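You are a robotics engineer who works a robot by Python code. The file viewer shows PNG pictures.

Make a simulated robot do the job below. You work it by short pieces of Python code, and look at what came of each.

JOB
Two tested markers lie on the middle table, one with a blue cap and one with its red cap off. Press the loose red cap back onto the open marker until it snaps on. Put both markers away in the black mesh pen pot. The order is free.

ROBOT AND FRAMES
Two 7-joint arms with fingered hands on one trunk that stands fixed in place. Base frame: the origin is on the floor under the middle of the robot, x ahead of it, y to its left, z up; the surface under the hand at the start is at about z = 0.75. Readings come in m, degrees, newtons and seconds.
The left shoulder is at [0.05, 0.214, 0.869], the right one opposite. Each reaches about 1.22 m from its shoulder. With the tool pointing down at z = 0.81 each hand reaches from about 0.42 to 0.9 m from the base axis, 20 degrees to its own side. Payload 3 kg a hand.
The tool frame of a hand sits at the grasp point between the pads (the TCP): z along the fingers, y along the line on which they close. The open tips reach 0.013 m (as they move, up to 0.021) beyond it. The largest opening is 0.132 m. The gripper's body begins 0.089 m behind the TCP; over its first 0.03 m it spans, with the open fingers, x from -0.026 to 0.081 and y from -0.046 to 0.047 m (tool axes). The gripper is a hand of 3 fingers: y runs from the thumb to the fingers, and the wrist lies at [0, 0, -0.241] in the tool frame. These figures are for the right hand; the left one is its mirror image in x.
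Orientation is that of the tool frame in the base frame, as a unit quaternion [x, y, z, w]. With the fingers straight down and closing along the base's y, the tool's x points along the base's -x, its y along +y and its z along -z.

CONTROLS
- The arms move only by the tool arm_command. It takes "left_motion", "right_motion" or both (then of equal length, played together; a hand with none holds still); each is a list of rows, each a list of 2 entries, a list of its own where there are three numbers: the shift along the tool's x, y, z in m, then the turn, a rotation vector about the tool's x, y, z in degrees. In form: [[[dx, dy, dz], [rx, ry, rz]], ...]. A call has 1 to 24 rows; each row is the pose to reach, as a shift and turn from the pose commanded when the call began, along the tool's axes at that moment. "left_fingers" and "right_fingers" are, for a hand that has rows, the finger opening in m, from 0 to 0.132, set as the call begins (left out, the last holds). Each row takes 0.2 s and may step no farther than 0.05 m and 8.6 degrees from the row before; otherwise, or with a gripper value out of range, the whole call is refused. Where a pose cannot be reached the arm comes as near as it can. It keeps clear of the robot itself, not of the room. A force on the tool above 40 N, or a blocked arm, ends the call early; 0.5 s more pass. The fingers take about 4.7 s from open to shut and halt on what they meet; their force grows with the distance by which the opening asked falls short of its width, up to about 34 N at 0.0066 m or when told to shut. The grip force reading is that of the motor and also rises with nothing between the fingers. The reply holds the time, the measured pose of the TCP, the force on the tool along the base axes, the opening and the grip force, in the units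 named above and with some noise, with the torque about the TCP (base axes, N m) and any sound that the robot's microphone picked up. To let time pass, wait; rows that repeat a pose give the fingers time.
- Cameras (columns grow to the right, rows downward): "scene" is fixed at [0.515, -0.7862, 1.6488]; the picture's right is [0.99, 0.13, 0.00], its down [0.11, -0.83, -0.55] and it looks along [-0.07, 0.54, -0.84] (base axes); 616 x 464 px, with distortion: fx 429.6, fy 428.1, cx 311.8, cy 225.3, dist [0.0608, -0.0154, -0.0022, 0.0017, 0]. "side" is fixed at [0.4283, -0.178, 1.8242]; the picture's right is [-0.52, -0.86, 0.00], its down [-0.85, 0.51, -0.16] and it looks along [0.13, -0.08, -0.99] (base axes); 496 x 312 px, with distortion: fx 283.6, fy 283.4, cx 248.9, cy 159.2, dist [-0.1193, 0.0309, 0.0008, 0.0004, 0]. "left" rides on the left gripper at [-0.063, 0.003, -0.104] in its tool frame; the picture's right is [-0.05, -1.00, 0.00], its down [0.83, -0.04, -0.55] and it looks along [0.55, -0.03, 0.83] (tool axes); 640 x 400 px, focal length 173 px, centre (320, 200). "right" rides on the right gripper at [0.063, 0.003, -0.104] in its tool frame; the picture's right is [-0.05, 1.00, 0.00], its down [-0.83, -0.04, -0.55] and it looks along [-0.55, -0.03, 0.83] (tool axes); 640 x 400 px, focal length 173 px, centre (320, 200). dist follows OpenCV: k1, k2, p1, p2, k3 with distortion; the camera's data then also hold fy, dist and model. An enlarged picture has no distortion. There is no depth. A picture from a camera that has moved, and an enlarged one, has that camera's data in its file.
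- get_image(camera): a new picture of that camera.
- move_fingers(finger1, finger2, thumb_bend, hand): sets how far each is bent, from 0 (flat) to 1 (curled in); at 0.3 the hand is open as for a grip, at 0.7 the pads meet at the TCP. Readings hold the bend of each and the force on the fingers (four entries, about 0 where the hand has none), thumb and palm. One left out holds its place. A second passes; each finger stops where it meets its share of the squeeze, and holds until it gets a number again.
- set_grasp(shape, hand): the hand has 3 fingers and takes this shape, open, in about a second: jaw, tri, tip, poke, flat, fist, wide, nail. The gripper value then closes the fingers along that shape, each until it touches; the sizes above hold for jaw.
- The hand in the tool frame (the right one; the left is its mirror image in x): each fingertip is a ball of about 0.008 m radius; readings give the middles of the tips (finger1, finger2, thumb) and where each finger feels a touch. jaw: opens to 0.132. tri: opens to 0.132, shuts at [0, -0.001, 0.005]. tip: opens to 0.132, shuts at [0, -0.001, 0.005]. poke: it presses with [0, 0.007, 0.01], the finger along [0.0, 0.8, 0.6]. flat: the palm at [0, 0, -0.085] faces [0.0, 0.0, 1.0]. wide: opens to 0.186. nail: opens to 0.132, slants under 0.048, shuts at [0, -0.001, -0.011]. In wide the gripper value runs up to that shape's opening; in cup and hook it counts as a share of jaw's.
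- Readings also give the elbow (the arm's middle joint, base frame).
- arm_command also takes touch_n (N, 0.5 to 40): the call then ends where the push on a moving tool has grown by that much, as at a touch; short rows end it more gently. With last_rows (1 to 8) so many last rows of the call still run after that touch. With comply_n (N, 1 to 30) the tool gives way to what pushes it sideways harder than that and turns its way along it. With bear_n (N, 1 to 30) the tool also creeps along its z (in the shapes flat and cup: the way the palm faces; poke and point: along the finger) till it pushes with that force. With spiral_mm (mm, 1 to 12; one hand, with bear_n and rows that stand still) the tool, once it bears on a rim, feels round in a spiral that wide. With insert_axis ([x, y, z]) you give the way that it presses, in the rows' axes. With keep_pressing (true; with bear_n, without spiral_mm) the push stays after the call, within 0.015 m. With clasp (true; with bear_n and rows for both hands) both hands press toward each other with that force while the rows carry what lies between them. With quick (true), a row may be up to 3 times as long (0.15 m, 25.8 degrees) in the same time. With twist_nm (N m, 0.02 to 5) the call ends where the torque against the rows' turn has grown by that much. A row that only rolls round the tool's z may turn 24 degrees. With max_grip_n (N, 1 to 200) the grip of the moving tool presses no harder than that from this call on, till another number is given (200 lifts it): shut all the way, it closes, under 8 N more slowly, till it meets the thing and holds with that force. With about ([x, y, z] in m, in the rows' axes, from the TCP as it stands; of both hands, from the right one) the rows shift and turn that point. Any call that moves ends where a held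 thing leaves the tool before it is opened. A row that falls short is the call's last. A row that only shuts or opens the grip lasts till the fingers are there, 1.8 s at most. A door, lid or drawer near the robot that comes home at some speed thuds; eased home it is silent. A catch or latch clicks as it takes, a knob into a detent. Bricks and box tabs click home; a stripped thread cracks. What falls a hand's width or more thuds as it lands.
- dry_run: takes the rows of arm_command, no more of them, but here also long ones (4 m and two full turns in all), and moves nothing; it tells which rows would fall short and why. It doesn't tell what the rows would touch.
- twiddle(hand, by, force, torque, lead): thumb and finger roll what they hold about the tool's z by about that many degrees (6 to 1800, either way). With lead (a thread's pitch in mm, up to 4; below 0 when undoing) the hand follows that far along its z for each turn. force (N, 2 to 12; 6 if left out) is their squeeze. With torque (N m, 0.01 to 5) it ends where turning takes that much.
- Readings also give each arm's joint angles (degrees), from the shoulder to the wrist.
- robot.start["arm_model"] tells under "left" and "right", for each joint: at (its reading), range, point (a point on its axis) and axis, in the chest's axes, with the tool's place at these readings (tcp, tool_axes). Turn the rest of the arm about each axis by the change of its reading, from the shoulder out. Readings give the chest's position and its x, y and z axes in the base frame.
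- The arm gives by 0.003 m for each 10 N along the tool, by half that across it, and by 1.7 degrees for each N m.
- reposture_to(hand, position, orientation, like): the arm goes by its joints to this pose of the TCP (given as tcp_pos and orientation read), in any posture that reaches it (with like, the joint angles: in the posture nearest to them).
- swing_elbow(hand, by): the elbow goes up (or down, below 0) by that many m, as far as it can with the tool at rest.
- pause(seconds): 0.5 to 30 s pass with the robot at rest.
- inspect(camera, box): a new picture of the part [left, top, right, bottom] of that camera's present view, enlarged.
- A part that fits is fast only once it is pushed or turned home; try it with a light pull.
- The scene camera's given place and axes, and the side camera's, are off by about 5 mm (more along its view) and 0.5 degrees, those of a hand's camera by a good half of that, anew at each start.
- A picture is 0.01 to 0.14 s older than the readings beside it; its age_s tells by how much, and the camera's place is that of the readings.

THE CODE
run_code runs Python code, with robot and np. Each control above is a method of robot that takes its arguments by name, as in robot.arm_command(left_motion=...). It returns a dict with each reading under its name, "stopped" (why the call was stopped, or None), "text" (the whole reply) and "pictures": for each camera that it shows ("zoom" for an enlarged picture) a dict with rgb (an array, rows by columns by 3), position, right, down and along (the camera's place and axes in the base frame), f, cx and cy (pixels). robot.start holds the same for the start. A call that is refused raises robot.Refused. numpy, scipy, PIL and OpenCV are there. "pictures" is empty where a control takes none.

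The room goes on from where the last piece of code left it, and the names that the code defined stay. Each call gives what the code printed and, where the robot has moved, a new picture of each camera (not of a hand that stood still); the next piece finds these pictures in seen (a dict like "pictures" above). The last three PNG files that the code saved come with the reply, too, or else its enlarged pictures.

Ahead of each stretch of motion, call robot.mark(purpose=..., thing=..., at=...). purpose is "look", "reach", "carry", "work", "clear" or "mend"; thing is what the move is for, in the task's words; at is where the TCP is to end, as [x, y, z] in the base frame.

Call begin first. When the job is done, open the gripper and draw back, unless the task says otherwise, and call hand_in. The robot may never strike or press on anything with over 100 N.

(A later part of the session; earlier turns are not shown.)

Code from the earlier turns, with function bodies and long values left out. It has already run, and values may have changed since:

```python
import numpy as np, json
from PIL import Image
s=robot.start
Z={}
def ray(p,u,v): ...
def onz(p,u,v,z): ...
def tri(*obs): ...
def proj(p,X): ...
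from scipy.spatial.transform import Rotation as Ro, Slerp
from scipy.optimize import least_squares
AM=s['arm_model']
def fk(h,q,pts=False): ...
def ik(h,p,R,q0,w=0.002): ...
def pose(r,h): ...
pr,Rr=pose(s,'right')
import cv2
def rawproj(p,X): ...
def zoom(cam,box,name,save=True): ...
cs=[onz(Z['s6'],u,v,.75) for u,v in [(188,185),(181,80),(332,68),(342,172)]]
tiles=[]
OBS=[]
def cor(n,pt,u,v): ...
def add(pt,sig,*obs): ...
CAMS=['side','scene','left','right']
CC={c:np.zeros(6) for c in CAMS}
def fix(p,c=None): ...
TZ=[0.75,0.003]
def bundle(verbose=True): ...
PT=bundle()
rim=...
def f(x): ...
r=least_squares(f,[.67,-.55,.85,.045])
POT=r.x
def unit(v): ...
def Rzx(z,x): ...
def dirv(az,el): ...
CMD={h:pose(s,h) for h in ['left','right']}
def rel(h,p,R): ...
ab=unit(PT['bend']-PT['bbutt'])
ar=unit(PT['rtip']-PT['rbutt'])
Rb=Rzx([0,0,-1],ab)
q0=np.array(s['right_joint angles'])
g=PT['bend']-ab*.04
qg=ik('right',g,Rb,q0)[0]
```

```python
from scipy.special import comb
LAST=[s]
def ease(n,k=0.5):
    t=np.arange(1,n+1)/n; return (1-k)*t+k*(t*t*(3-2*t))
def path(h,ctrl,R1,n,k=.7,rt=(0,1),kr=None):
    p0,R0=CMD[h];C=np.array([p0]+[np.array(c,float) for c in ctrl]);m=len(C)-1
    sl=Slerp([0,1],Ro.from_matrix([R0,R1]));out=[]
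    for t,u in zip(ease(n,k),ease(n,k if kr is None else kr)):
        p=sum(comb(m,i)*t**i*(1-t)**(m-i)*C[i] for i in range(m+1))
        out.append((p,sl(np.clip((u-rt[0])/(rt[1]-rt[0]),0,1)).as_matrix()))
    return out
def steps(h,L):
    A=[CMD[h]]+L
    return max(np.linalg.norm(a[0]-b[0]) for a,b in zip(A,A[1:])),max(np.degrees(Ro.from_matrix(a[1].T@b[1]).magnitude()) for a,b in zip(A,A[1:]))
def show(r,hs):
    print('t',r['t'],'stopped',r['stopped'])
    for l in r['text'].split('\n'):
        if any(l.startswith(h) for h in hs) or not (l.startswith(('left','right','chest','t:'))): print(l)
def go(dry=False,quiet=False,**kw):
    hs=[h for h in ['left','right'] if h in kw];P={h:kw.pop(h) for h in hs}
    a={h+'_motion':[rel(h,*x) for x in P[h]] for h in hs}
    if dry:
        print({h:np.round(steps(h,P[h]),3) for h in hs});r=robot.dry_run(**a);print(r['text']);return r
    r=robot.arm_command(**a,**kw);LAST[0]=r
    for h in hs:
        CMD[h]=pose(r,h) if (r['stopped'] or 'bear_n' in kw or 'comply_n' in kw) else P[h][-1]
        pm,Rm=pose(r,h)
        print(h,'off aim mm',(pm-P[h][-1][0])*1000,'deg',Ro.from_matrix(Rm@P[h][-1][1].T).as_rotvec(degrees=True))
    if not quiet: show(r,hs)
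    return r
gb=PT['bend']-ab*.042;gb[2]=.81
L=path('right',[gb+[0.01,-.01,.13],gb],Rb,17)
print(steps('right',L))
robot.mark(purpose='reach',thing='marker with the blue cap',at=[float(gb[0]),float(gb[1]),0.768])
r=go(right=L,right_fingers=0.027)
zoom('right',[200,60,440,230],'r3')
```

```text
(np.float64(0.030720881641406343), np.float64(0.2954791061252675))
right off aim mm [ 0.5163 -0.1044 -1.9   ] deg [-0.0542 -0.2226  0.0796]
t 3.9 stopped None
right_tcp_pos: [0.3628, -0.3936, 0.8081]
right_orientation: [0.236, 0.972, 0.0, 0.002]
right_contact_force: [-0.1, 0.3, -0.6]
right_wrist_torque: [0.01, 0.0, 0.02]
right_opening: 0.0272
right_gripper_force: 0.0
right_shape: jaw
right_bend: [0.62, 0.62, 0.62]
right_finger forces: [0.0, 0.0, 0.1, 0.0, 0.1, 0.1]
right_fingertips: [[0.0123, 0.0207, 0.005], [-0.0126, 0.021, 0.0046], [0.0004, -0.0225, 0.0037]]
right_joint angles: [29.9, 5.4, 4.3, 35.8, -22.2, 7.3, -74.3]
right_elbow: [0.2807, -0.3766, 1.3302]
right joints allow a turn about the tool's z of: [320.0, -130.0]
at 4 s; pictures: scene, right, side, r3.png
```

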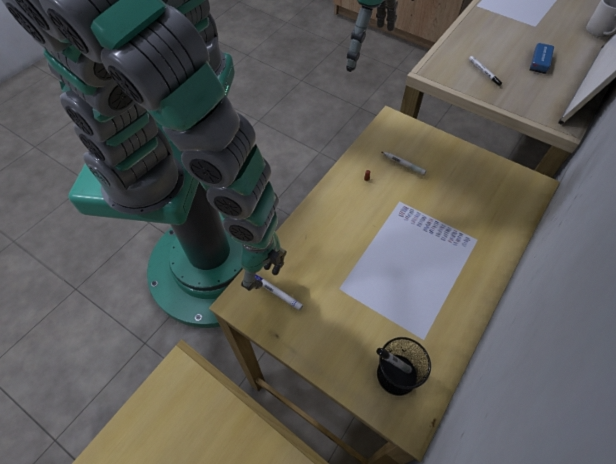

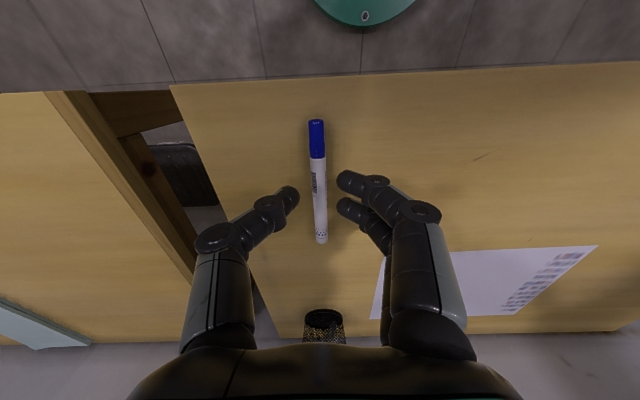

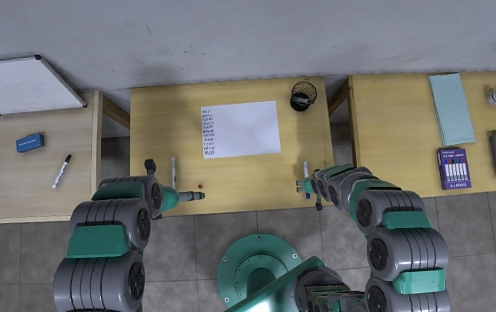

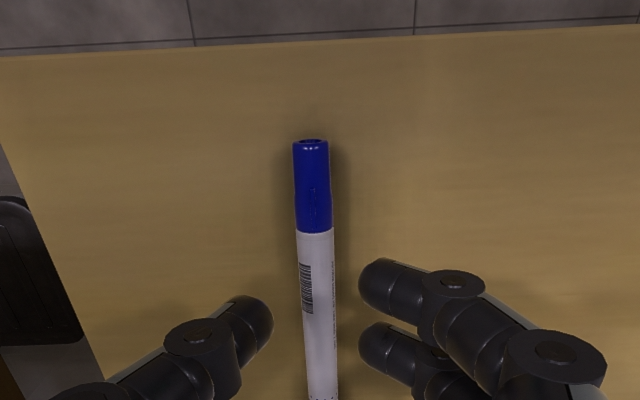

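```python
def overlay(p,r,h,name,extra=[],c=None):
    q=fix(p,c);im=p['rgb'].copy();im=np.clip((im/255.)**0.6*255,0,255).astype(np.uint8);P,R=pose(r,h)
    for t in r[h+'_fingertips']:
        X=P+R@np.array(t);d=unit(X-q['position']);e1=unit(np.cross(d,[0,1,.3]));e2=np.cross(d,e1)
        for a in np.linspace(0,2*np.pi,24,endpoint=False):
            u=proj(q,X+.008*(e1*np.cos(a)+e2*np.sin(a)));cv2.circle(im,tuple(int(round(x)) for x in u),1,(0,255,0),-1)
    for X in extra:
        u=proj(q,X);cv2.circle(im,tuple(int(round(x)) for x in u),1,(255,0,0),-1)
    Image.fromarray(im).save(name+'.png')
p=zoom('right',[265,160,375,228],'r4',False)
overlay(p,r,'right','r4',[PT['bend']-ab*t for t in np.linspace(0,.141,15)])
p=zoom('right',[215,112,425,250],'r5',False)
overlay(p,r,'right','r5',[PT['bend']-ab*t for t in np.linspace(0,.141,15)])
P,R=pose(r,'right');print(R.T@(p['position']-P),R.T@p['along'],R.T@(Z['r4']['position']-P),R.T@(Z['r3']['position']-P))
zoom('scene',[350,162,386,189],'c7')
```

```text
[ 0.0632  0.0044 -0.1055] [-0.5529 -0.0265  0.8328] [ 0.0632  0.0044 -0.1055] [ 0.0632  0.0044 -0.1055]
at 4 s; pictures: r4.png, r5.png, c7.png
```

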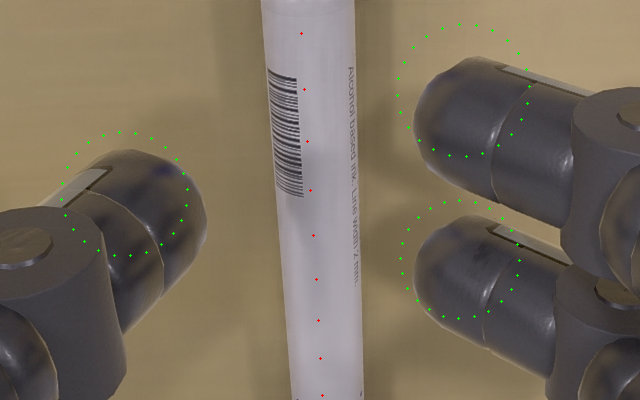

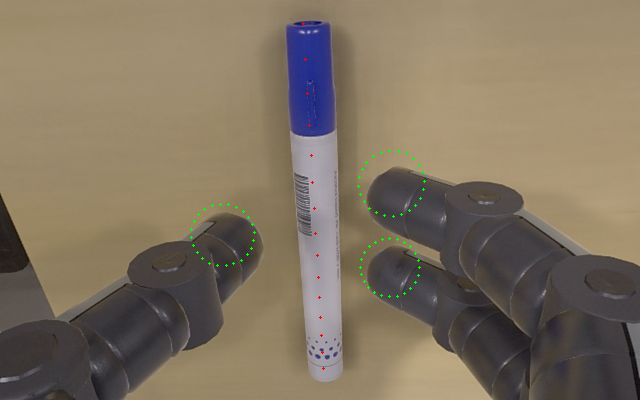

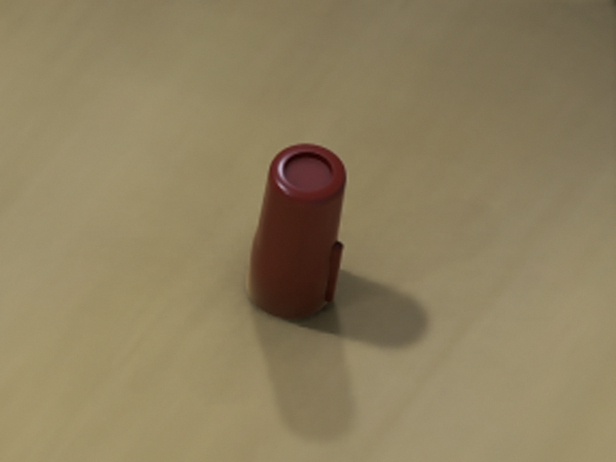

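```python
BC={};PC={'right':np.array([.063,.003,-.104]),'left':np.array([-.063,.003,-.104])}
for h in ['left','right']:
    p=s['pictures'][h];P,R=pose(s,h);BC[h]=R.T@np.array([p['right'],p['down'],p['along']]).T;print(h,R.T@(p['position']-P));print(BC[h].T)
def toolpose(p):
    h=p['cam'];B=np.array([p['right'],p['down'],p['along']]).T;R=Ro.from_matrix(B@BC[h].T).as_matrix();return p['position']-R@PC[h],R
P,R=toolpose(Z['r5']);print(P,CMD['right'][0],R.T@(PT['bend']-P),R.T@(PT['bbutt']-P))
g1=gb.copy();g1[2]=.761
g1+=Rb[:,1]*0.0005
r=go(right=path('right',[g1],Rb,10,k=0),touch_n=2.5)
```

```text
left [-0.0625  0.004  -0.1044]
[[-0.0494 -0.9988  0.0005]
 [ 0.8312 -0.0414 -0.5544]
 [ 0.5537 -0.027   0.8323]]
right [ 0.0628  0.0029 -0.1037]
[[-0.0532  0.9985 -0.0036]
 [-0.8302 -0.0464 -0.5555]
 [-0.5548 -0.0265  0.8315]]
[ 0.363  -0.3921  0.8095] [ 0.3623 -0.3935  0.81  ] [ 0.0421 -0.0015  0.051 ] [-0.0989 -0.0018  0.0513]
right off aim mm [-0.2136  1.3516  3.9   ] deg [-0.0271 -0.1113  0.0796]
t 6.6 stopped stopped in row 10 (right hand): the force on the tool changed by as much as was asked; the commanded pose now lies on the row's line, as far along as the tool got
right_tcp_pos: [0.3623, -0.3917, 0.7649]
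right_orientation: [0.236, 0.972, 0.0, 0.001]
right_contact_force: [-0.5, -0.5, 1.2]
right_wrist_torque: [-0.04, 0.08, 0.0]
right_opening: 0.0277
right_gripper_force: 0.0
right_shape: jaw
right_bend: [0.62, 0.62, 0.62]
right_finger forces: [0.0, 0.0, 0.1, 0.1, 1.0, 0.0]
right_fingertips: [[0.0124, 0.0223, 0.0053], [-0.0126, 0.021, 0.0046], [0.0004, -0.0225, 0.0037]]
right_touch: [-, -, [0.0021, -0.025, 0.0144]]
right_joint angles: [29.9, 7.5, 2.7, 36.4, -22.1, 4.3, -73.0]
right_elbow: [0.3131, -0.3842, 1.2926]
right joints allow a turn about the tool's z of: [320.0, -140.0]
stopped in row 10 (right hand): the force on the tool changed by as much as was asked; the commanded pose now lies on the row's line, as far along as the tool got
at 7 s; pictures: scene, right, side
```

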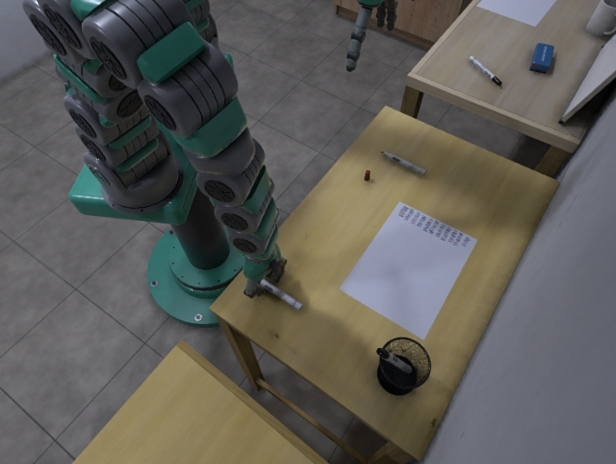

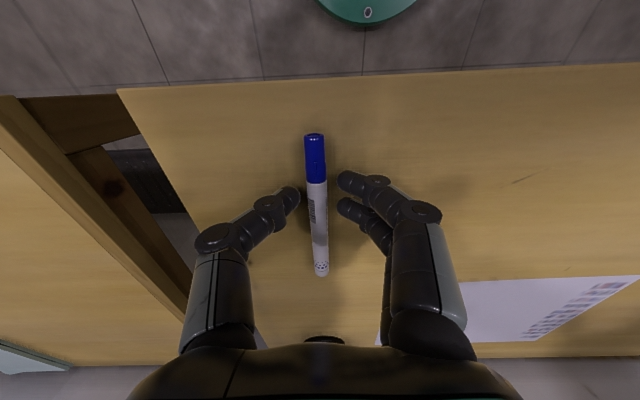

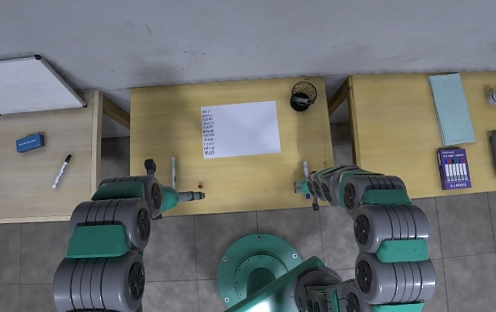

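```python
print(toolpose(dict(seen['right'],cam='right'))[0])
r=go(right=[CMD['right']],right_fingers=0.0,max_grip_n=16)
p=zoom('right',[215,122,425,282],'r6',False)
overlay(p,r,'right','r6',[PT['bend']-ab*t for t in np.linspace(0,.141,15)])
zoom('scene',[235,255,315,315],'c8')
print(toolpose(p)[0])
```

```text
[ 0.3622 -0.3919  0.7653]
right off aim mm [ 0.2  0.2 -0.1] deg [-0.027  -0.1113  0.    ]
t 8.2 stopped None
right_tcp_pos: [0.3625, -0.3915, 0.7648]
right_orientation: [0.236, 0.972, 0.0, 0.002]
right_contact_force: [-0.2, 0.5, -0.1]
right_mean force: [-0.21, -0.11, 0.75]
right_wrist_torque: [0.02, 0.06, 0.03]
right_opening: 0.0117
right_gripper_force: 15.5
right_shape: jaw
right_bend: [0.67, 0.67, 0.67]
right_finger forces: [7.3, 7.1, 0.1, 0.0, 14.3, 0.0]
right_fingertips: [[0.0118, 0.014, 0.0048], [-0.012, 0.0139, 0.0045], [0.0005, -0.0111, 0.003]]
right_touch: [[0.0113, 0.0075, 0.0067], [-0.0119, 0.008, 0.0061], [-0.0006, -0.0062, 0.0057]]
right_joint angles: [29.9, 7.5, 2.7, 36.3, -22.1, 4.3, -73.0]
right_elbow: [0.3157, -0.3828, 1.2941]
right joints allow a turn about the tool's z of: [320.0, -140.0]
[ 0.3628 -0.3923  0.7638]
at 8 s; pictures: scene, right, side, r6.png, c8.png
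```

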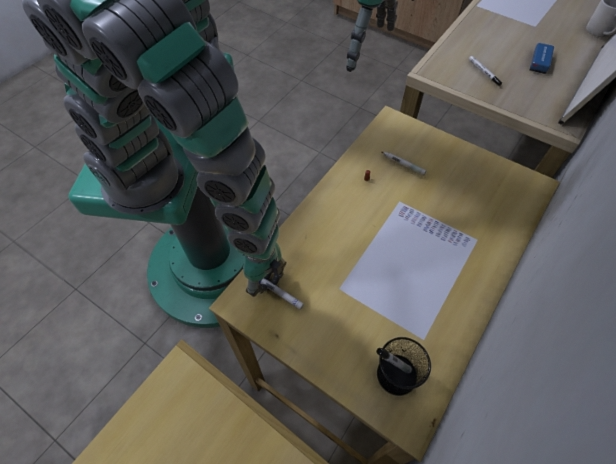

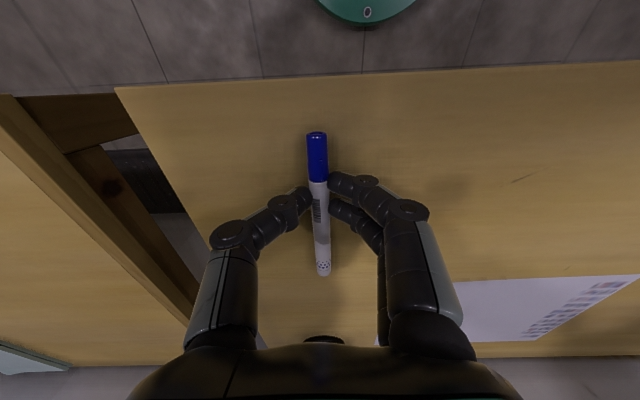

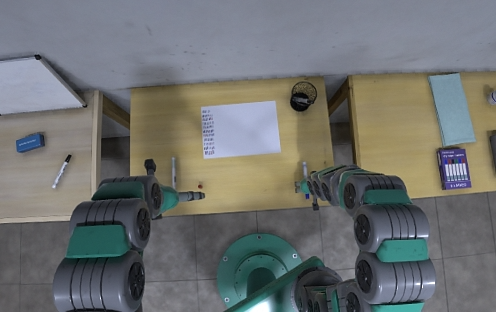

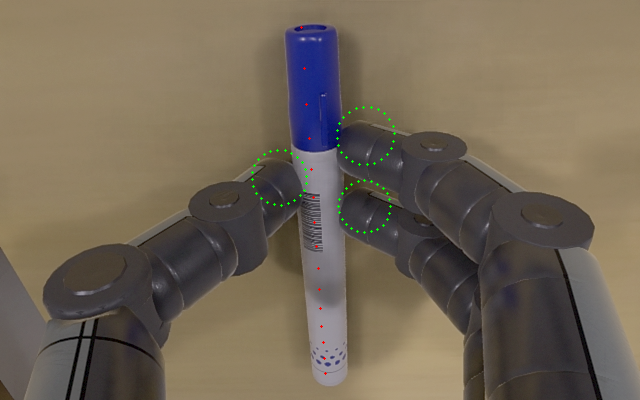

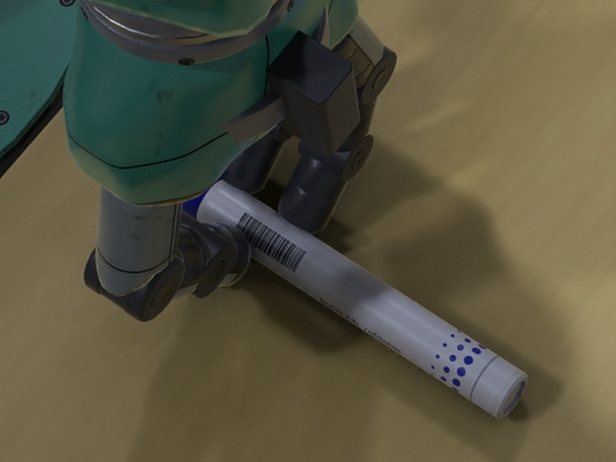

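```python
def intool(p,c=None):
    h=p['cam'];q=dict(p);q['position']=PC[h].copy();q['right'],q['down'],q['along']=BC[h].T
    return fix(q,c)
def onx(q,u,v,x,ax=0):
    o,d=ray(q,u,v);return o+d*(x-o[ax])/d[ax]
q=intool(Z['r6'])
for u,v,x in [(432,145,.022),(541,212,.023),(222,200,.011),(82,268,.012)]: print(onx(q,u,v,x))
def segd(a,b,c,d):
    A=np.linspace(a,b,25);B=np.linspace(c,d,25);return np.linalg.norm(A[:,None]-B[None],axis=2).min()
def hand_caps(op=.012):
    e=(op-.012)/2;C=[]
    for x,sg in [(.012,1),(-.012,1),(0,-1)]:
        J=np.array([[x,sg*(.014+e),.005],[x,sg*(.028+e*.9),-.008],[x,sg*(.041+e*.6),-.036],[x,sg*.03,-.09]])
        C+=[(J[0],J[1],.010),(J[1],J[2],.012),(J[2],J[3],.012)]
    return C
RIM=np.array([[POT[0]+POT[3]*np.cos(a),POT[1]+POT[3]*np.sin(a),POT[2]] for a in np.linspace(0,6.283,90)])
KB=np.array([.683,-.543,.757]);KT=PT['ktop']
wn=unit([0.878,-0.48,0]);w0=np.array([.7056,-.7018,0])
for az in [-90,-100,-110]:
  for bx,by in [(.66,-.568),(.672,-.567),(.678,-.566)]:
    for bz in [.775,.785]:
        R=Rzx(dirv(az,-10),[0,0,1]);B=np.array([bx,by,bz]);P=B-R@[-.099,.001,.0065]
        C=[(P+R@a,P+R@b,rr) for a,b,rr in hand_caps(.024)]
        dk=min(segd(a,b,KB,KT)-rr-.007 for a,b,rr in C)
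        dr=min(np.linalg.norm(np.linspace(a,b,15)[:,None]-RIM[None],axis=2).min()-rr-.002 for a,b,rr in C)
        T=B+R[:,0]*.141
        print(az,B,P,'fing-black %.3f fing-rim %.3f pen-black %.3f pen-rim %.3f wall %.3f'%(dk,dr,segd(B,T,KB,KT)-.015,np.linalg.norm(np.linspace(B,T,45)[:,None]-RIM[None],axis=2).min()-.0095,(w0-(P-R[:,2]*.241))@wn))
```

```text
[ 0.022   0.0267 -0.0217]
[ 0.023   0.0385 -0.0486]
[ 0.011  -0.0209 -0.0234]
[ 0.012  -0.043  -0.0458]
-90 [ 0.66  -0.568  0.775] [ 0.661  -0.5788  0.8736] fing-black -0.015 fing-rim 0.005 pen-black 0.010 pen-rim 0.009 wall 0.212
-90 [ 0.66  -0.568  0.785] [ 0.661  -0.5788  0.8836] fing-black -0.011 fing-rim 0.014 pen-black 0.009 pen-rim 0.011 wall 0.212
-90 [ 0.672 -0.567  0.775] [ 0.673  -0.5778  0.8736] fing-black -0.006 fing-rim 0.009 pen-black 0.008 pen-rim 0.008 wall 0.202
-90 [ 0.672 -0.567  0.785] [ 0.673  -0.5778  0.8836] fing-black -0.001 fing-rim 0.018 pen-black 0.008 pen-rim 0.010 wall 0.202
-90 [ 0.678 -0.566  0.775] [ 0.679  -0.5768  0.8736] fing-black -0.001 fing-rim 0.011 pen-black 0.008 pen-rim 0.006 wall 0.197
-90 [ 0.678 -0.566  0.785] [ 0.679  -0.5768  0.8836] fing-black 0.004 fing-rim 0.019 pen-black 0.009 pen-rim 0.007 wall 0.197
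-100 [ 0.66  -0.568  0.775] [ 0.6591 -0.5788  0.8736] fing-black -0.012 fing-rim 0.006 pen-black 0.010 pen-rim 0.010 wall 0.176
-100 [ 0.66  -0.568  0.785] [ 0.6591 -0.5788  0.8836] fing-black -0.007 fing-rim 0.015 pen-black 0.009 pen-rim 0.011 wall 0.176
-100 [ 0.672 -0.567  0.775] [ 0.6711 -0.5778  0.8736] fing-black -0.002 fing-rim 0.010 pen-black 0.008 pen-rim 0.009 wall 0.166
-100 [ 0.672 -0.567  0.785] [ 0.6711 -0.5778  0.8836] fing-black 0.003 fing-rim 0.019 pen-black 0.008 pen-rim 0.011 wall 0.166
-100 [ 0.678 -0.566  0.775] [ 0.6771 -0.5768  0.8736] fing-black 0.003 fing-rim 0.010 pen-black 0.008 pen-rim 0.007 wall 0.161
-100 [ 0.678 -0.566  0.785] [ 0.6771 -0.5768  0.8836] fing-black 0.008 fing-rim 0.020 pen-black 0.009 pen-rim 0.009 wall 0.161
-110 [ 0.66  -0.568  0.775] [ 0.6572 -0.5785  0.8736] fing-black -0.009 fing-rim 0.007 pen-black 0.010 pen-rim 0.010 wall 0.137
-110 [ 0.66  -0.568  0.785] [ 0.6572 -0.5785  0.8836] fing-black -0.004 fing-rim 0.016 pen-black 0.009 pen-rim 0.011 wall 0.137
-110 [ 0.672 -0.567  0.775] [ 0.6692 -0.5775  0.8736] fing-black 0.001 fing-rim 0.010 pen-black 0.008 pen-rim 0.010 wall 0.127
-110 [ 0.672 -0.567  0.785] [ 0.6692 -0.5775  0.8836] fing-black 0.006 fing-rim 0.019 pen-black 0.008 pen-rim 0.012 wall 0.127
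-110 [ 0.678 -0.566  0.775] [ 0.6752 -0.5765  0.8736] fing-black 0.006 fing-rim 0.010 pen-black 0.008 pen-rim 0.009 wall 0.123
-110 [ 0.678 -0.566  0.785] [ 0.6752 -0.5765  0.8836] fing-black 0.011 fing-rim 0.020 pen-black 0.009 pen-rim 0.010 wall 0.123
at 8 s; pictures: none, as the robot has not moved
```

```python
Rp=Rzx(dirv(-100,-10),[0,0,1]);Bt=np.array([-.099,.001,.0065])
Pin=np.array([.674,-.567,.780])-Rp@Bt
Ph=Pin+[0,0,.095]
c0=CMD['right'][0]
L=path('right',[c0+[0,0,.17],c0+[.17,-.08,.30],Ph+[0,0,.13],Ph],Rp,24,k=.6,rt=(.07,.95),kr=.4)
for p_,R_ in L:
    B=p_+R_@Bt;T=B+R_[:,0]*.141
    print(p_,B,round(segd(B,T,KB,KT),3),round((w0-(p_-R_[:,2]*.241))@wn,3))
go(dry=True,right=L)
```

```text
[ 0.3627 -0.3919  0.7782] [ 0.4511 -0.4364  0.7719] 0.222 0.45
[ 0.3643 -0.3927  0.7951] [ 0.4528 -0.4372  0.7888] 0.213 0.448
[ 0.3678 -0.3944  0.815 ] [ 0.4576 -0.4356  0.8062] 0.203 0.439
[ 0.3738 -0.3973  0.8372] [ 0.4655 -0.433   0.8241] 0.193 0.424
[ 0.3828 -0.4018  0.8612] [ 0.4757 -0.4316  0.8431] 0.182 0.406
[ 0.3949 -0.408   0.8861] [ 0.4884 -0.4316  0.8625] 0.17 0.385
[ 0.4103 -0.4161  0.9114] [ 0.5034 -0.4334  0.8818] 0.158 0.362
[ 0.4288 -0.426   0.9362] [ 0.5206 -0.4371  0.9002] 0.146 0.337
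[ 0.45   -0.4376  0.9599] [ 0.5394 -0.4427  0.9172] 0.135 0.31
[ 0.4733 -0.4507  0.9817] [ 0.5592 -0.4502  0.9322] 0.125 0.283
[ 0.4979 -0.4649  1.0012] [ 0.5794 -0.4593  0.9448] 0.117 0.256
[ 0.5232 -0.4799  1.0176] [ 0.5991 -0.4699  0.9545] 0.112 0.231
[ 0.5482 -0.495   1.0306] [ 0.6177 -0.4814  0.9612] 0.109 0.207
[ 0.5721 -0.5099  1.0399] [ 0.6345 -0.4935  0.9646] 0.107 0.187
[ 0.5942 -0.524   1.0452] [ 0.649  -0.5057  0.9646] 0.105 0.171
[ 0.614  -0.5369  1.0466] [ 0.6608 -0.5175  0.9613] 0.103 0.158
[ 0.6309 -0.5482  1.0443] [ 0.6696 -0.5287  0.955 ] 0.1 0.15
[ 0.6448 -0.5576  1.0386] [ 0.6754 -0.5387  0.9461] 0.096 0.146
[ 0.6555 -0.5651  1.03  ] [ 0.6783 -0.5474  0.9351] 0.09 0.146
[ 0.6633 -0.5707  1.0193] [ 0.6787 -0.5547  0.9226] 0.082 0.149
[ 0.6685 -0.5744  1.0074] [ 0.677  -0.5606  0.9095] 0.075 0.155
[ 0.6714 -0.5766  0.9951] [ 0.6737 -0.5652  0.8965] 0.066 0.163
[ 0.6728 -0.5776  0.9835] [ 0.6737 -0.5668  0.8849] 0.061 0.164
[ 0.6731 -0.5778  0.9736] [ 0.674 -0.567  0.875] 0.057 0.164
{'right': array([0.035, 7.154])}
every row is in reach
right fingertips at the last pose, as now bent (base frame): [[0.659, -0.584, 0.983], [0.66, -0.58, 0.96], [0.685, -0.584, 0.972]]
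at 8 s; pictures: scene, side
```

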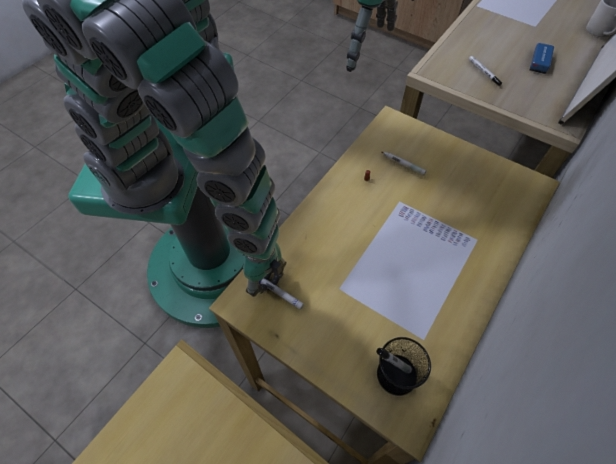

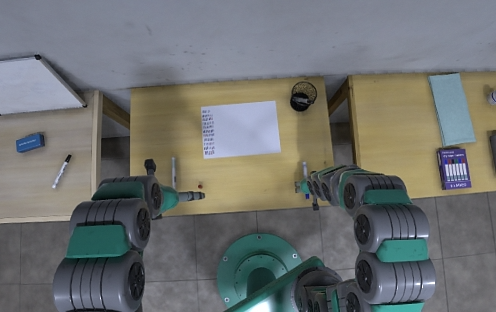

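```python
L=path('right',[c0+[0,0,.16],c0+[.16,-.08,.26],Ph+[-.005,0,.08],Ph],Rp,24,k=.6,rt=(.07,.97),kr=.4)
print(min(segd(p_+R_@Bt,p_+R_@Bt+R_[:,0]*.141,KB,KT) for p_,R_ in L),steps('right',L))
robot.mark(purpose='carry',thing='marker with the blue cap',at=[float(a) for a in Pin])
r=go(right=L)
p=zoom('scene',[345,270,485,410],'c9')
p=zoom('side',[265,55,355,125],'s7')
p=zoom('right',[215,122,425,330],'r7')
```

```text
0.056729637779161235 (np.float64(0.03249044862028099), np.float64(6.99479728815408))
right off aim mm [-0.0112 -1.9004 -2.0247] deg [ 0.0675 -0.1027 -0.0843]
t 13.5 stopped None
right_tcp_pos: [0.6731, -0.5797, 0.9716]
right_orientation: [-0.492, 0.588, -0.413, -0.492]
right_contact_force: [-0.2, 0.3, -0.4]
right_wrist_torque: [0.0, -0.02, 0.03]
right_opening: 0.0113
right_gripper_force: 15.6
right_shape: jaw
right_bend: [0.67, 0.67, 0.67]
right_finger forces: [6.8, 6.9, 0.0, 0.0, 13.9, 0.1]
right_fingertips: [[0.0121, 0.0131, 0.0054], [-0.012, 0.0139, 0.0045], [-0.0009, -0.012, 0.004]]
right_touch: [[0.0127, 0.0079, 0.0062], [-0.012, 0.0081, 0.0057], [-0.0003, -0.0061, 0.0048]]
right_joint angles: [17.1, 19.9, -12.4, 16.2, -63.4, 29.5, -143.5]
right_elbow: [0.5367, -0.2318, 1.1764]
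right joints allow a turn about the tool's z of: [320.0, -30.0]
at 13 s; pictures: scene, right, side, c9.png, s7.png, r7.png
```

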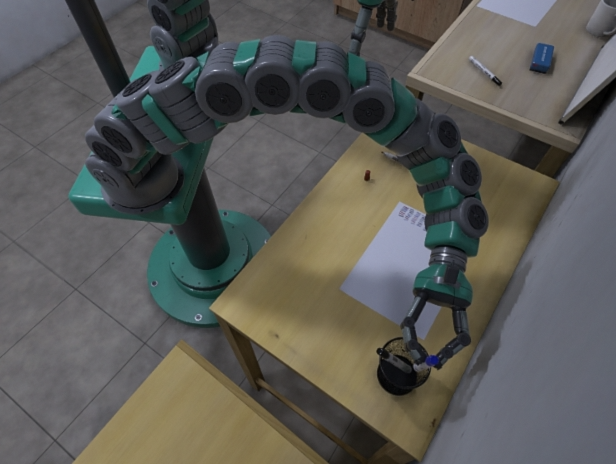

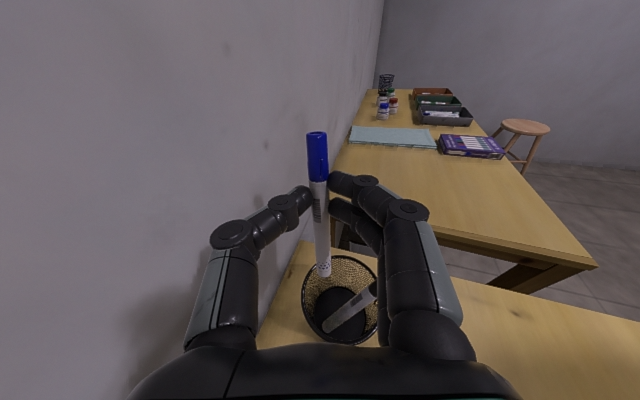

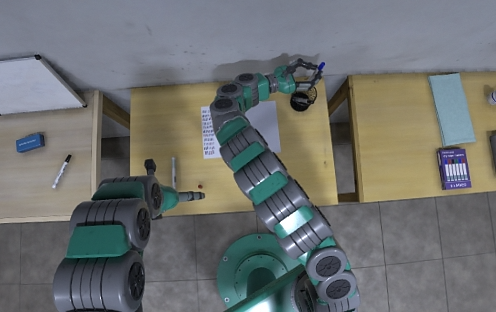

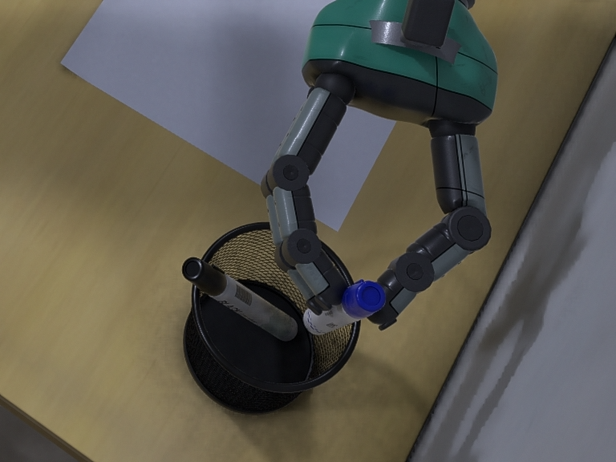

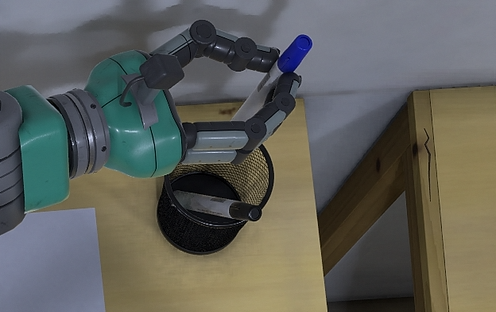

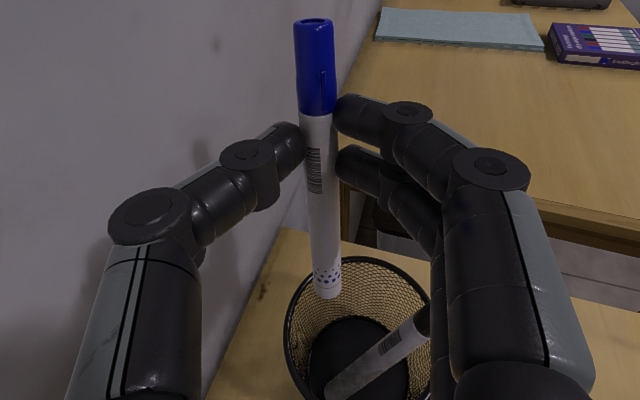

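```python
def trif(*obs): return tri(*[(fix(Z[n]),u,v) for n,u,v in obs])
print('butt',trif(('c9',316,320),('r7',327,287)),'top',trif(('c9',370,297),('s7',304,42),('r7',313,21)))
print('expected',Ph+Rp@Bt,Ph+Rp@(Bt+[.141,0,0]))
print('black butt',trif(('c9',288,330),('r7',333,390)))
im=[]
for n in ['c9','r7']:
    overlay(Z[n],r,'right',n+'o',list(RIM)+[KB,KT])
```

```text
butt (array([ 0.6766, -0.5676,  0.8715]), array([0.0011, 0.0011])) top (array([ 0.672 , -0.5963,  1.0117]), array([0.0012, 0.0027, 0.0029]))
expected [ 0.674 -0.567  0.875] [ 0.6697 -0.5911  1.0139]
black butt (array([ 0.6821, -0.5421,  0.7563]), array([0.0023, 0.0023]))
at 13 s; pictures: c9o.png, r7o.png
```

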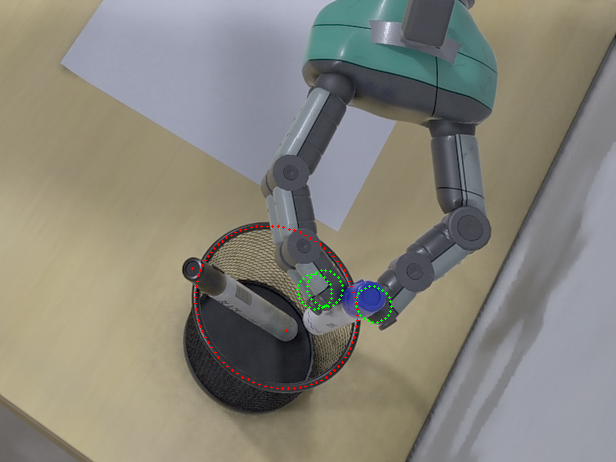

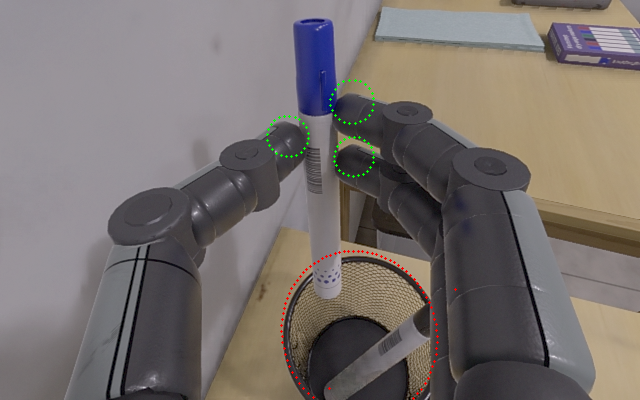

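```python
Pin2=Pin+[-.001,.002,-.004]
r=go(right=path('right',[Pin2],Rp,8,k=.9))
p=zoom('scene',[355,300,465,410],'c10')
p=zoom('right',[215,122,425,330],'r8')
```

```text
right off aim mm [ 0.6888 -1.9004 -1.3247] deg [ 0.1803 -0.1226  0.0303]
t 15.5 stopped None
right_tcp_pos: [0.6728, -0.5777, 0.8733]
right_orientation: [-0.493, 0.588, -0.413, -0.491]
right_contact_force: [0.3, 0.3, -0.7]
right_wrist_torque: [-0.01, 0.0, -0.04]
right_opening: 0.0113
right_gripper_force: 16.8
right_shape: jaw
right_bend: [0.67, 0.67, 0.67]
right_finger forces: [6.9, 7.0, 0.1, 0.1, 13.9, 0.0]
right_fingertips: [[0.0121, 0.0131, 0.0054], [-0.012, 0.0139, 0.0045], [-0.0009, -0.012, 0.004]]
right_touch: [[0.0121, 0.0078, 0.0056], [-0.0123, 0.0085, 0.0059], [-0.0002, -0.0066, 0.0053]]
right_joint angles: [18.7, 23.2, -13.5, 15.7, -64.5, 29.6, -135.6]
right_elbow: [0.5552, -0.2383, 1.1002]
right joints allow a turn about the tool's z of: [320.0, -30.0]
at 15 s; pictures: scene, right, side, c10.png, r8.png
```

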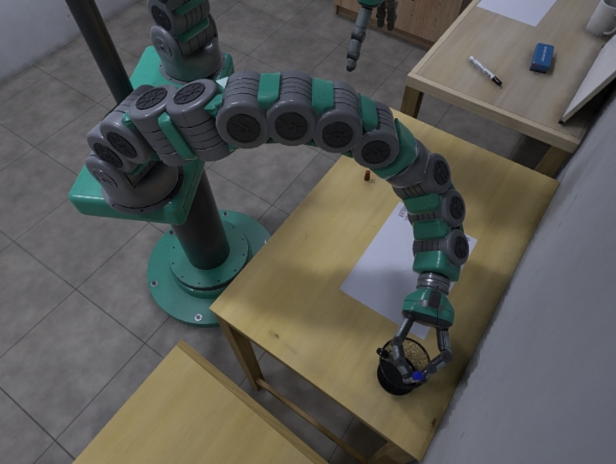

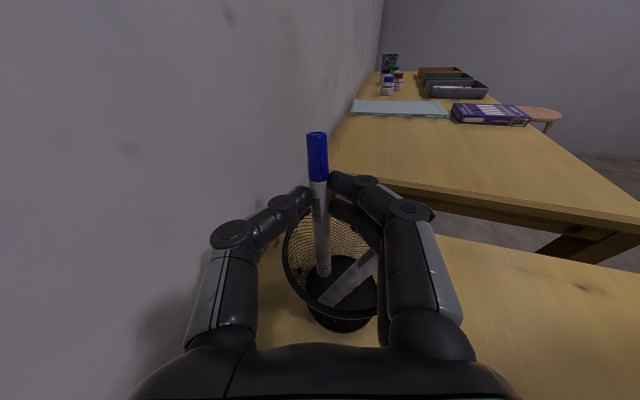

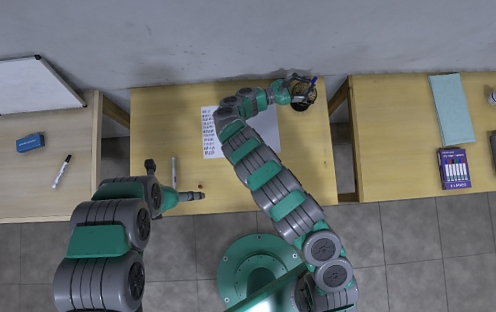

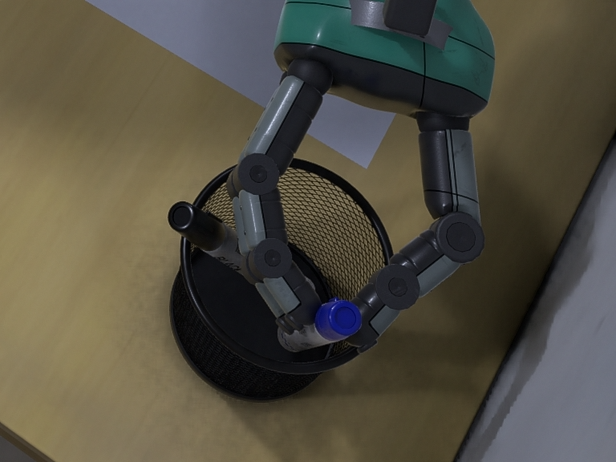

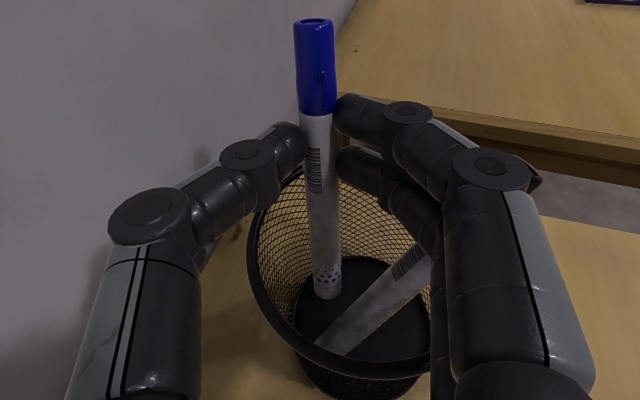

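```python
robot.mark(purpose='clear',thing='marker with the blue cap',at=[float(a) for a in Pin2])
r=go(right=[CMD['right']],right_fingers=0.03)
p=zoom('scene',[355,300,465,410],'c10')
p=zoom('right',[215,122,425,330],'r8')
p=zoom('side',[265,55,355,125],'s7')
```

```text
right off aim mm [ 0.6888 -1.9004 -1.4247] deg [ 0.1803 -0.1226  0.0303]
t 16.8 stopped None
right_tcp_pos: [0.6728, -0.5777, 0.8732]
right_orientation: [-0.493, 0.588, -0.413, -0.491]
right_contact_force: [-0.5, -0.1, 1.9]
right_mean force: [-0.12, -0.15, -0.03]
right_wrist_torque: [0.02, 0.01, 0.02]
right_opening: 0.0293
right_gripper_force: 0.0
right_shape: jaw
right_bend: [0.61, 0.61, 0.61]
right_finger forces: [0.0, 0.0, 0.0, 0.1, 0.0, 0.1]
right_fingertips: [[0.0121, 0.0226, 0.0051], [-0.012, 0.023, 0.0043], [0.0002, -0.024, 0.0039]]
right_joint angles: [18.7, 23.2, -13.5, 15.7, -64.5, 29.6, -135.6]
right_elbow: [0.5559, -0.2389, 1.1036]
right joints allow a turn about the tool's z of: [320.0, -30.0]
at 17 s; pictures: scene, right, side, c10.png, r8.png, s7.png
```

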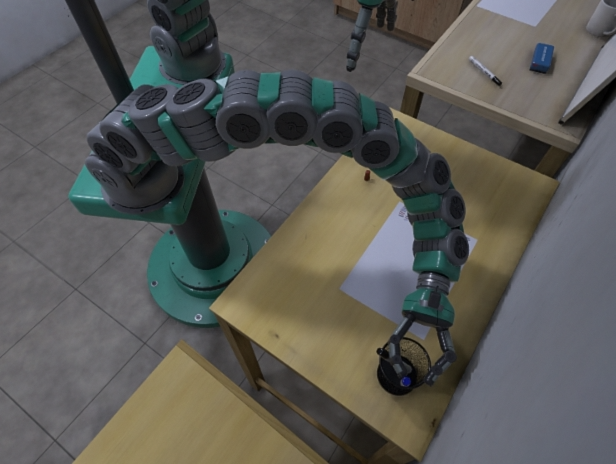

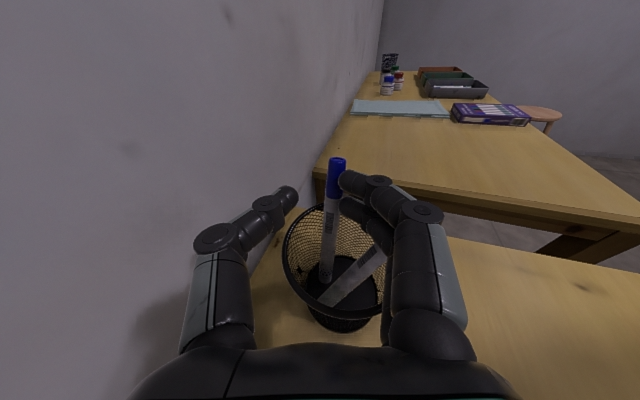

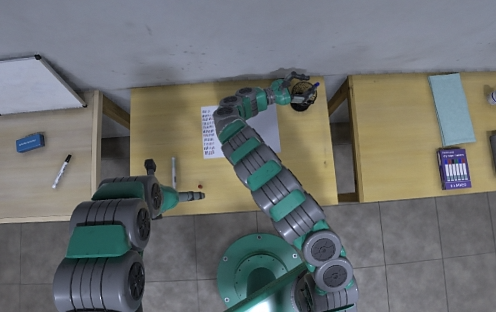

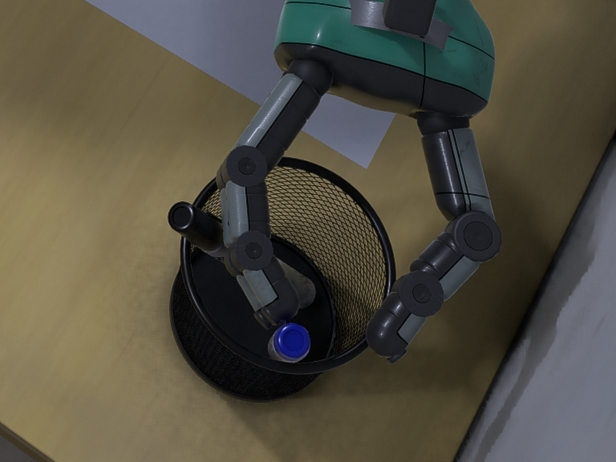

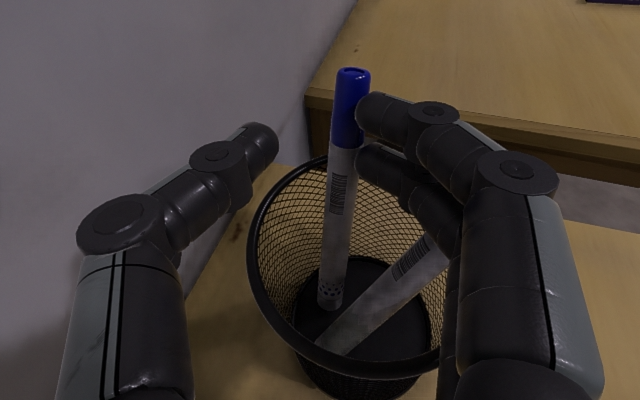

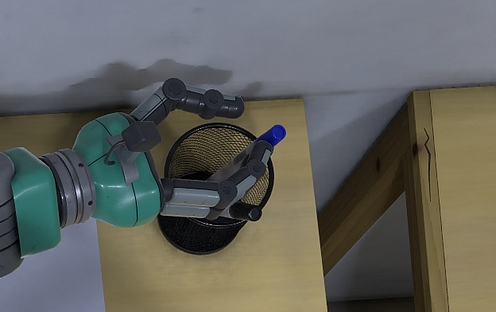

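```python
add('cap',2,('c7',308,172))
add('bend',3,('r5',308,35))
print(trif(('l2',323,260),('s2',230,162),('c7',308,172)), onz(fix(Z['c7']),291,283,.7506))
OBS.pop()
CAP=trif(('l2',323,260),('s2',230,162),('c7',308,172))[0]
print('fin',onz(fix(Z['l2']),325,200,.76)-CAP,onz(fix(Z['c7']),330,301,.752)-CAP)
gr=PT['rsh']-ar*.038;gr[2]=.765
def margin(h,q):
    rg=np.array(AM[h]['range']);sc=np.linalg.norm(np.array(AM[h]['axis']),axis=1)
    return (np.minimum(q-rg[:,0],rg[:,1]-q)*sc).min()
def track(h,q,p0,R0,p1,R1,n=6):
    sl=Slerp([0,1],Ro.from_matrix([R0,R1]));w=0
    for t in np.linspace(0,1,n+1)[1:]:
        q,e1,e2=ik(h,(1-t)*p0+t*p1,sl(t).as_matrix(),q);w=max(w,e2)
    return q,w
Rl=Rzx([0,0,-1],ar)
ql=ik('left',gr,Rl,np.array(s['left_joint angles']))[0];print(gr,ql)
def ang(A,B): return np.degrees(Ro.from_matrix(A@B.T).magnitude())
M=np.array([.60,-.06,.90])
for psi in [215,230,245,260]:
  for th in [20,35,50]:
    a=dirv(psi,th);zl=dirv(psi,th-90);RL=Rzx(zl,a)
    q1,w1=track('left',ql,gr,Rl,M-a*.038,RL)
    xr=dirv(psi-90,0);RR=Rzx(-a,xr);Rc=Rzx([0,0,-1],xr)
    qc,_=track('right',q0,pr,Rr,CAP,Rc)
    q2,w2=track('right',qc,CAP,Rc,M+a*.02,RR)
    print(psi,th,'L',q1.round(),round(margin('left',q1)),round(w1,1),round(ang(RL,Rl)),'R',q2.round(),round(margin('right',q2)),round(w2,1),'wall',round((w0-(M-a*.038-zl*.241))@wn,3))
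```

```text
(array([ 0.5736, -0.0523,  0.7814]), array([0.0001, 0.0001, 0.0001])) [ 0.574  -0.0514  0.7506]
fin [ 0.0071 -0.0038 -0.0214] [ 0.0072 -0.0034 -0.0294]
[0.6625 0.0138 0.765 ] [-23.8177  21.2433   4.2263  11.0344  -3.9253  23.9823  80.0183]
215 20 L [-26.  19.   8.   8.   7.  34. 140.] 14 0.0 65 R [-24.  16.  28.  30. -43. -15. -28.] 15 0.0 wall 0.348
215 35 L [-11.  23.   0.   4.  27.  39. 143.] 0 0.9 71 R [-22.  14.  24.  29. -27.  -8. -31.] 24 0.0 wall 0.325
215 50 L [ -6.  24.  -1.   6.  38.  39. 142.] 0 5.3 78 R [-20.  12.  17.  27. -10.  -1. -34.] 39 0.0 wall 0.308
230 20 L [-26.  18.   9.  11.   7.  30. 151.] 21 0.0 80 R [-24.  13.  36.  29. -76.  -7. -13.] 0 0.0 wall 0.377
230 35 L [-24.  20.  11.   8.  18.  35. 147.] 13 0.0 84 R [ -14.   13.   36.   26.   16.    5. -112.] 0 3.7 wall 0.367
230 50 L [ -7.  24.   2.   6.  40.  38. 150.] 3 0.5 90 R [-19.  12.  25.  25.  -8.   5. -64.] 21 0.0 wall 0.359
245 20 L [-25.  17.  10.  14.   7.  27. 163.] 9 0.0 94 R [  -8.   18.   36.   26.   41.   15. -155.] 0 0.0 wall 0.408
245 35 L [-23.  18.  14.  12.  17.  29. 154.] 18 0.0 97 R [ -15.   13.   36.   24.   10.   12. -114.] 0 0.0 wall 0.411
245 50 L [-21.  21.  16.  11.  28.  32. 148.] 20 0.0 102 R [-17.  12.  26.  23.   0.  11. -87.] 20 0.0 wall 0.414
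260 20 L [ -6.  16.  -5.  16.  30.  23. 172.] 0 0.0 109 R [ -15.   17.   36.   20.   22.   23. -133.] 0 0.0 wall 0.438
260 35 L [-21.  17.  15.  16.  17.  23. 162.] 10 0.0 111 R [ -16.   14.   32.   20.   12.   19. -118.] 9 0.0 wall 0.455
260 50 L [-20.  19.  19.  16.  27.  25. 149.] 23 0.0 115 R [ -16.   13.   24.   21.    6.   17. -101.] 24 0.0 wall 0.467
at 17 s; pictures: none, as the robot has not moved
```

```python
for psi in [255,270,285,300]:
  for M in [np.array([.60,.07,.94]),np.array([.66,.04,.94]),np.array([.60,.07,1.0])]:
    a=np.array([0,0,1.]);zl=dirv(psi,0);RL=Rzx(zl,a)
    q1,w1=track('left',ql,gr,Rl,M-a*.038,RL,8)
    print(psi,M,'L',q1.round(),round(margin('left',q1)),round(w1,1),round(ang(RL,Rl)),fk('left',q1,True)[2][3:6].round(2).tolist())
zoom('scene',[385,45,465,105],'c11');zoom('left',[110,70,230,140],'l5')
```

```text
255 [0.6  0.07 0.94] L [ 31.  26. -11.  12.  77.  37. 138.] 5 3.2 127 [[0.48, 0.36, 1.08], [0.53, 0.38, 1.03], [0.66, 0.3, 0.9]]
255 [0.66 0.04 0.94] L [ 15.  30.  -1.   4.  81.  39. 161.] 0 6.3 127 [[0.48, 0.33, 0.99], [0.55, 0.34, 0.97], [0.72, 0.27, 0.9]]
255 [0.6  0.07 1.  ] L [ 38.  23. -17.  13.  86.  38. 141.] 3 3.3 127 [[0.47, 0.36, 1.13], [0.53, 0.37, 1.08], [0.66, 0.3, 0.96]]
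270 [0.6  0.07 0.94] L [ -8.  23.  24.  17.  50.  34. 127.] 15 0.0 137 [[0.45, 0.37, 1.11], [0.49, 0.38, 1.05], [0.6, 0.31, 0.9]]
270 [0.66 0.04 0.94] L [  9.  25.   6.  15.  73.  34. 132.] 15 2.0 137 [[0.49, 0.34, 1.09], [0.54, 0.35, 1.04], [0.66, 0.28, 0.9]]
270 [0.6  0.07 1.  ] L [ -6.  21.  25.  18.  47.  33. 130.] 18 0.0 137 [[0.44, 0.38, 1.15], [0.49, 0.39, 1.1], [0.6, 0.31, 0.96]]
285 [0.6  0.07 0.94] L [ -7.  22.  30.  21.  50.  28. 115.] 12 0.0 147 [[0.41, 0.4, 1.11], [0.44, 0.41, 1.04], [0.54, 0.3, 0.9]]
285 [0.66 0.04 0.94] L [-14.  23.  28.  18.  60.  30. 123.] 17 0.0 147 [[0.44, 0.35, 1.1], [0.48, 0.36, 1.04], [0.6, 0.27, 0.9]]
285 [0.6  0.07 1.  ] L [ -5.  20.  31.  22.  46.  27. 120.] 11 0.0 147 [[0.4, 0.42, 1.15], [0.43, 0.42, 1.08], [0.54, 0.3, 0.96]]
300 [0.6  0.07 0.94] L [-8. 23. 36. 26. 57. 23. 97.] 0 0.0 157 [[0.37, 0.43, 1.08], [0.39, 0.41, 1.01], [0.48, 0.28, 0.9]]
300 [0.66 0.04 0.94] L [-18.  22.  36.  22.  64.  24. 107.] 1 0.0 157 [[0.4, 0.37, 1.09], [0.43, 0.36, 1.02], [0.54, 0.25, 0.9]]
300 [0.6  0.07 1.  ] L [-4. 20. 36. 27. 55. 21. 98.] 0 0.0 157 [[0.35, 0.45, 1.12], [0.38, 0.42, 1.05], [0.48, 0.28, 0.96]]
at 17 s; pictures: c11.png, l5.png
```

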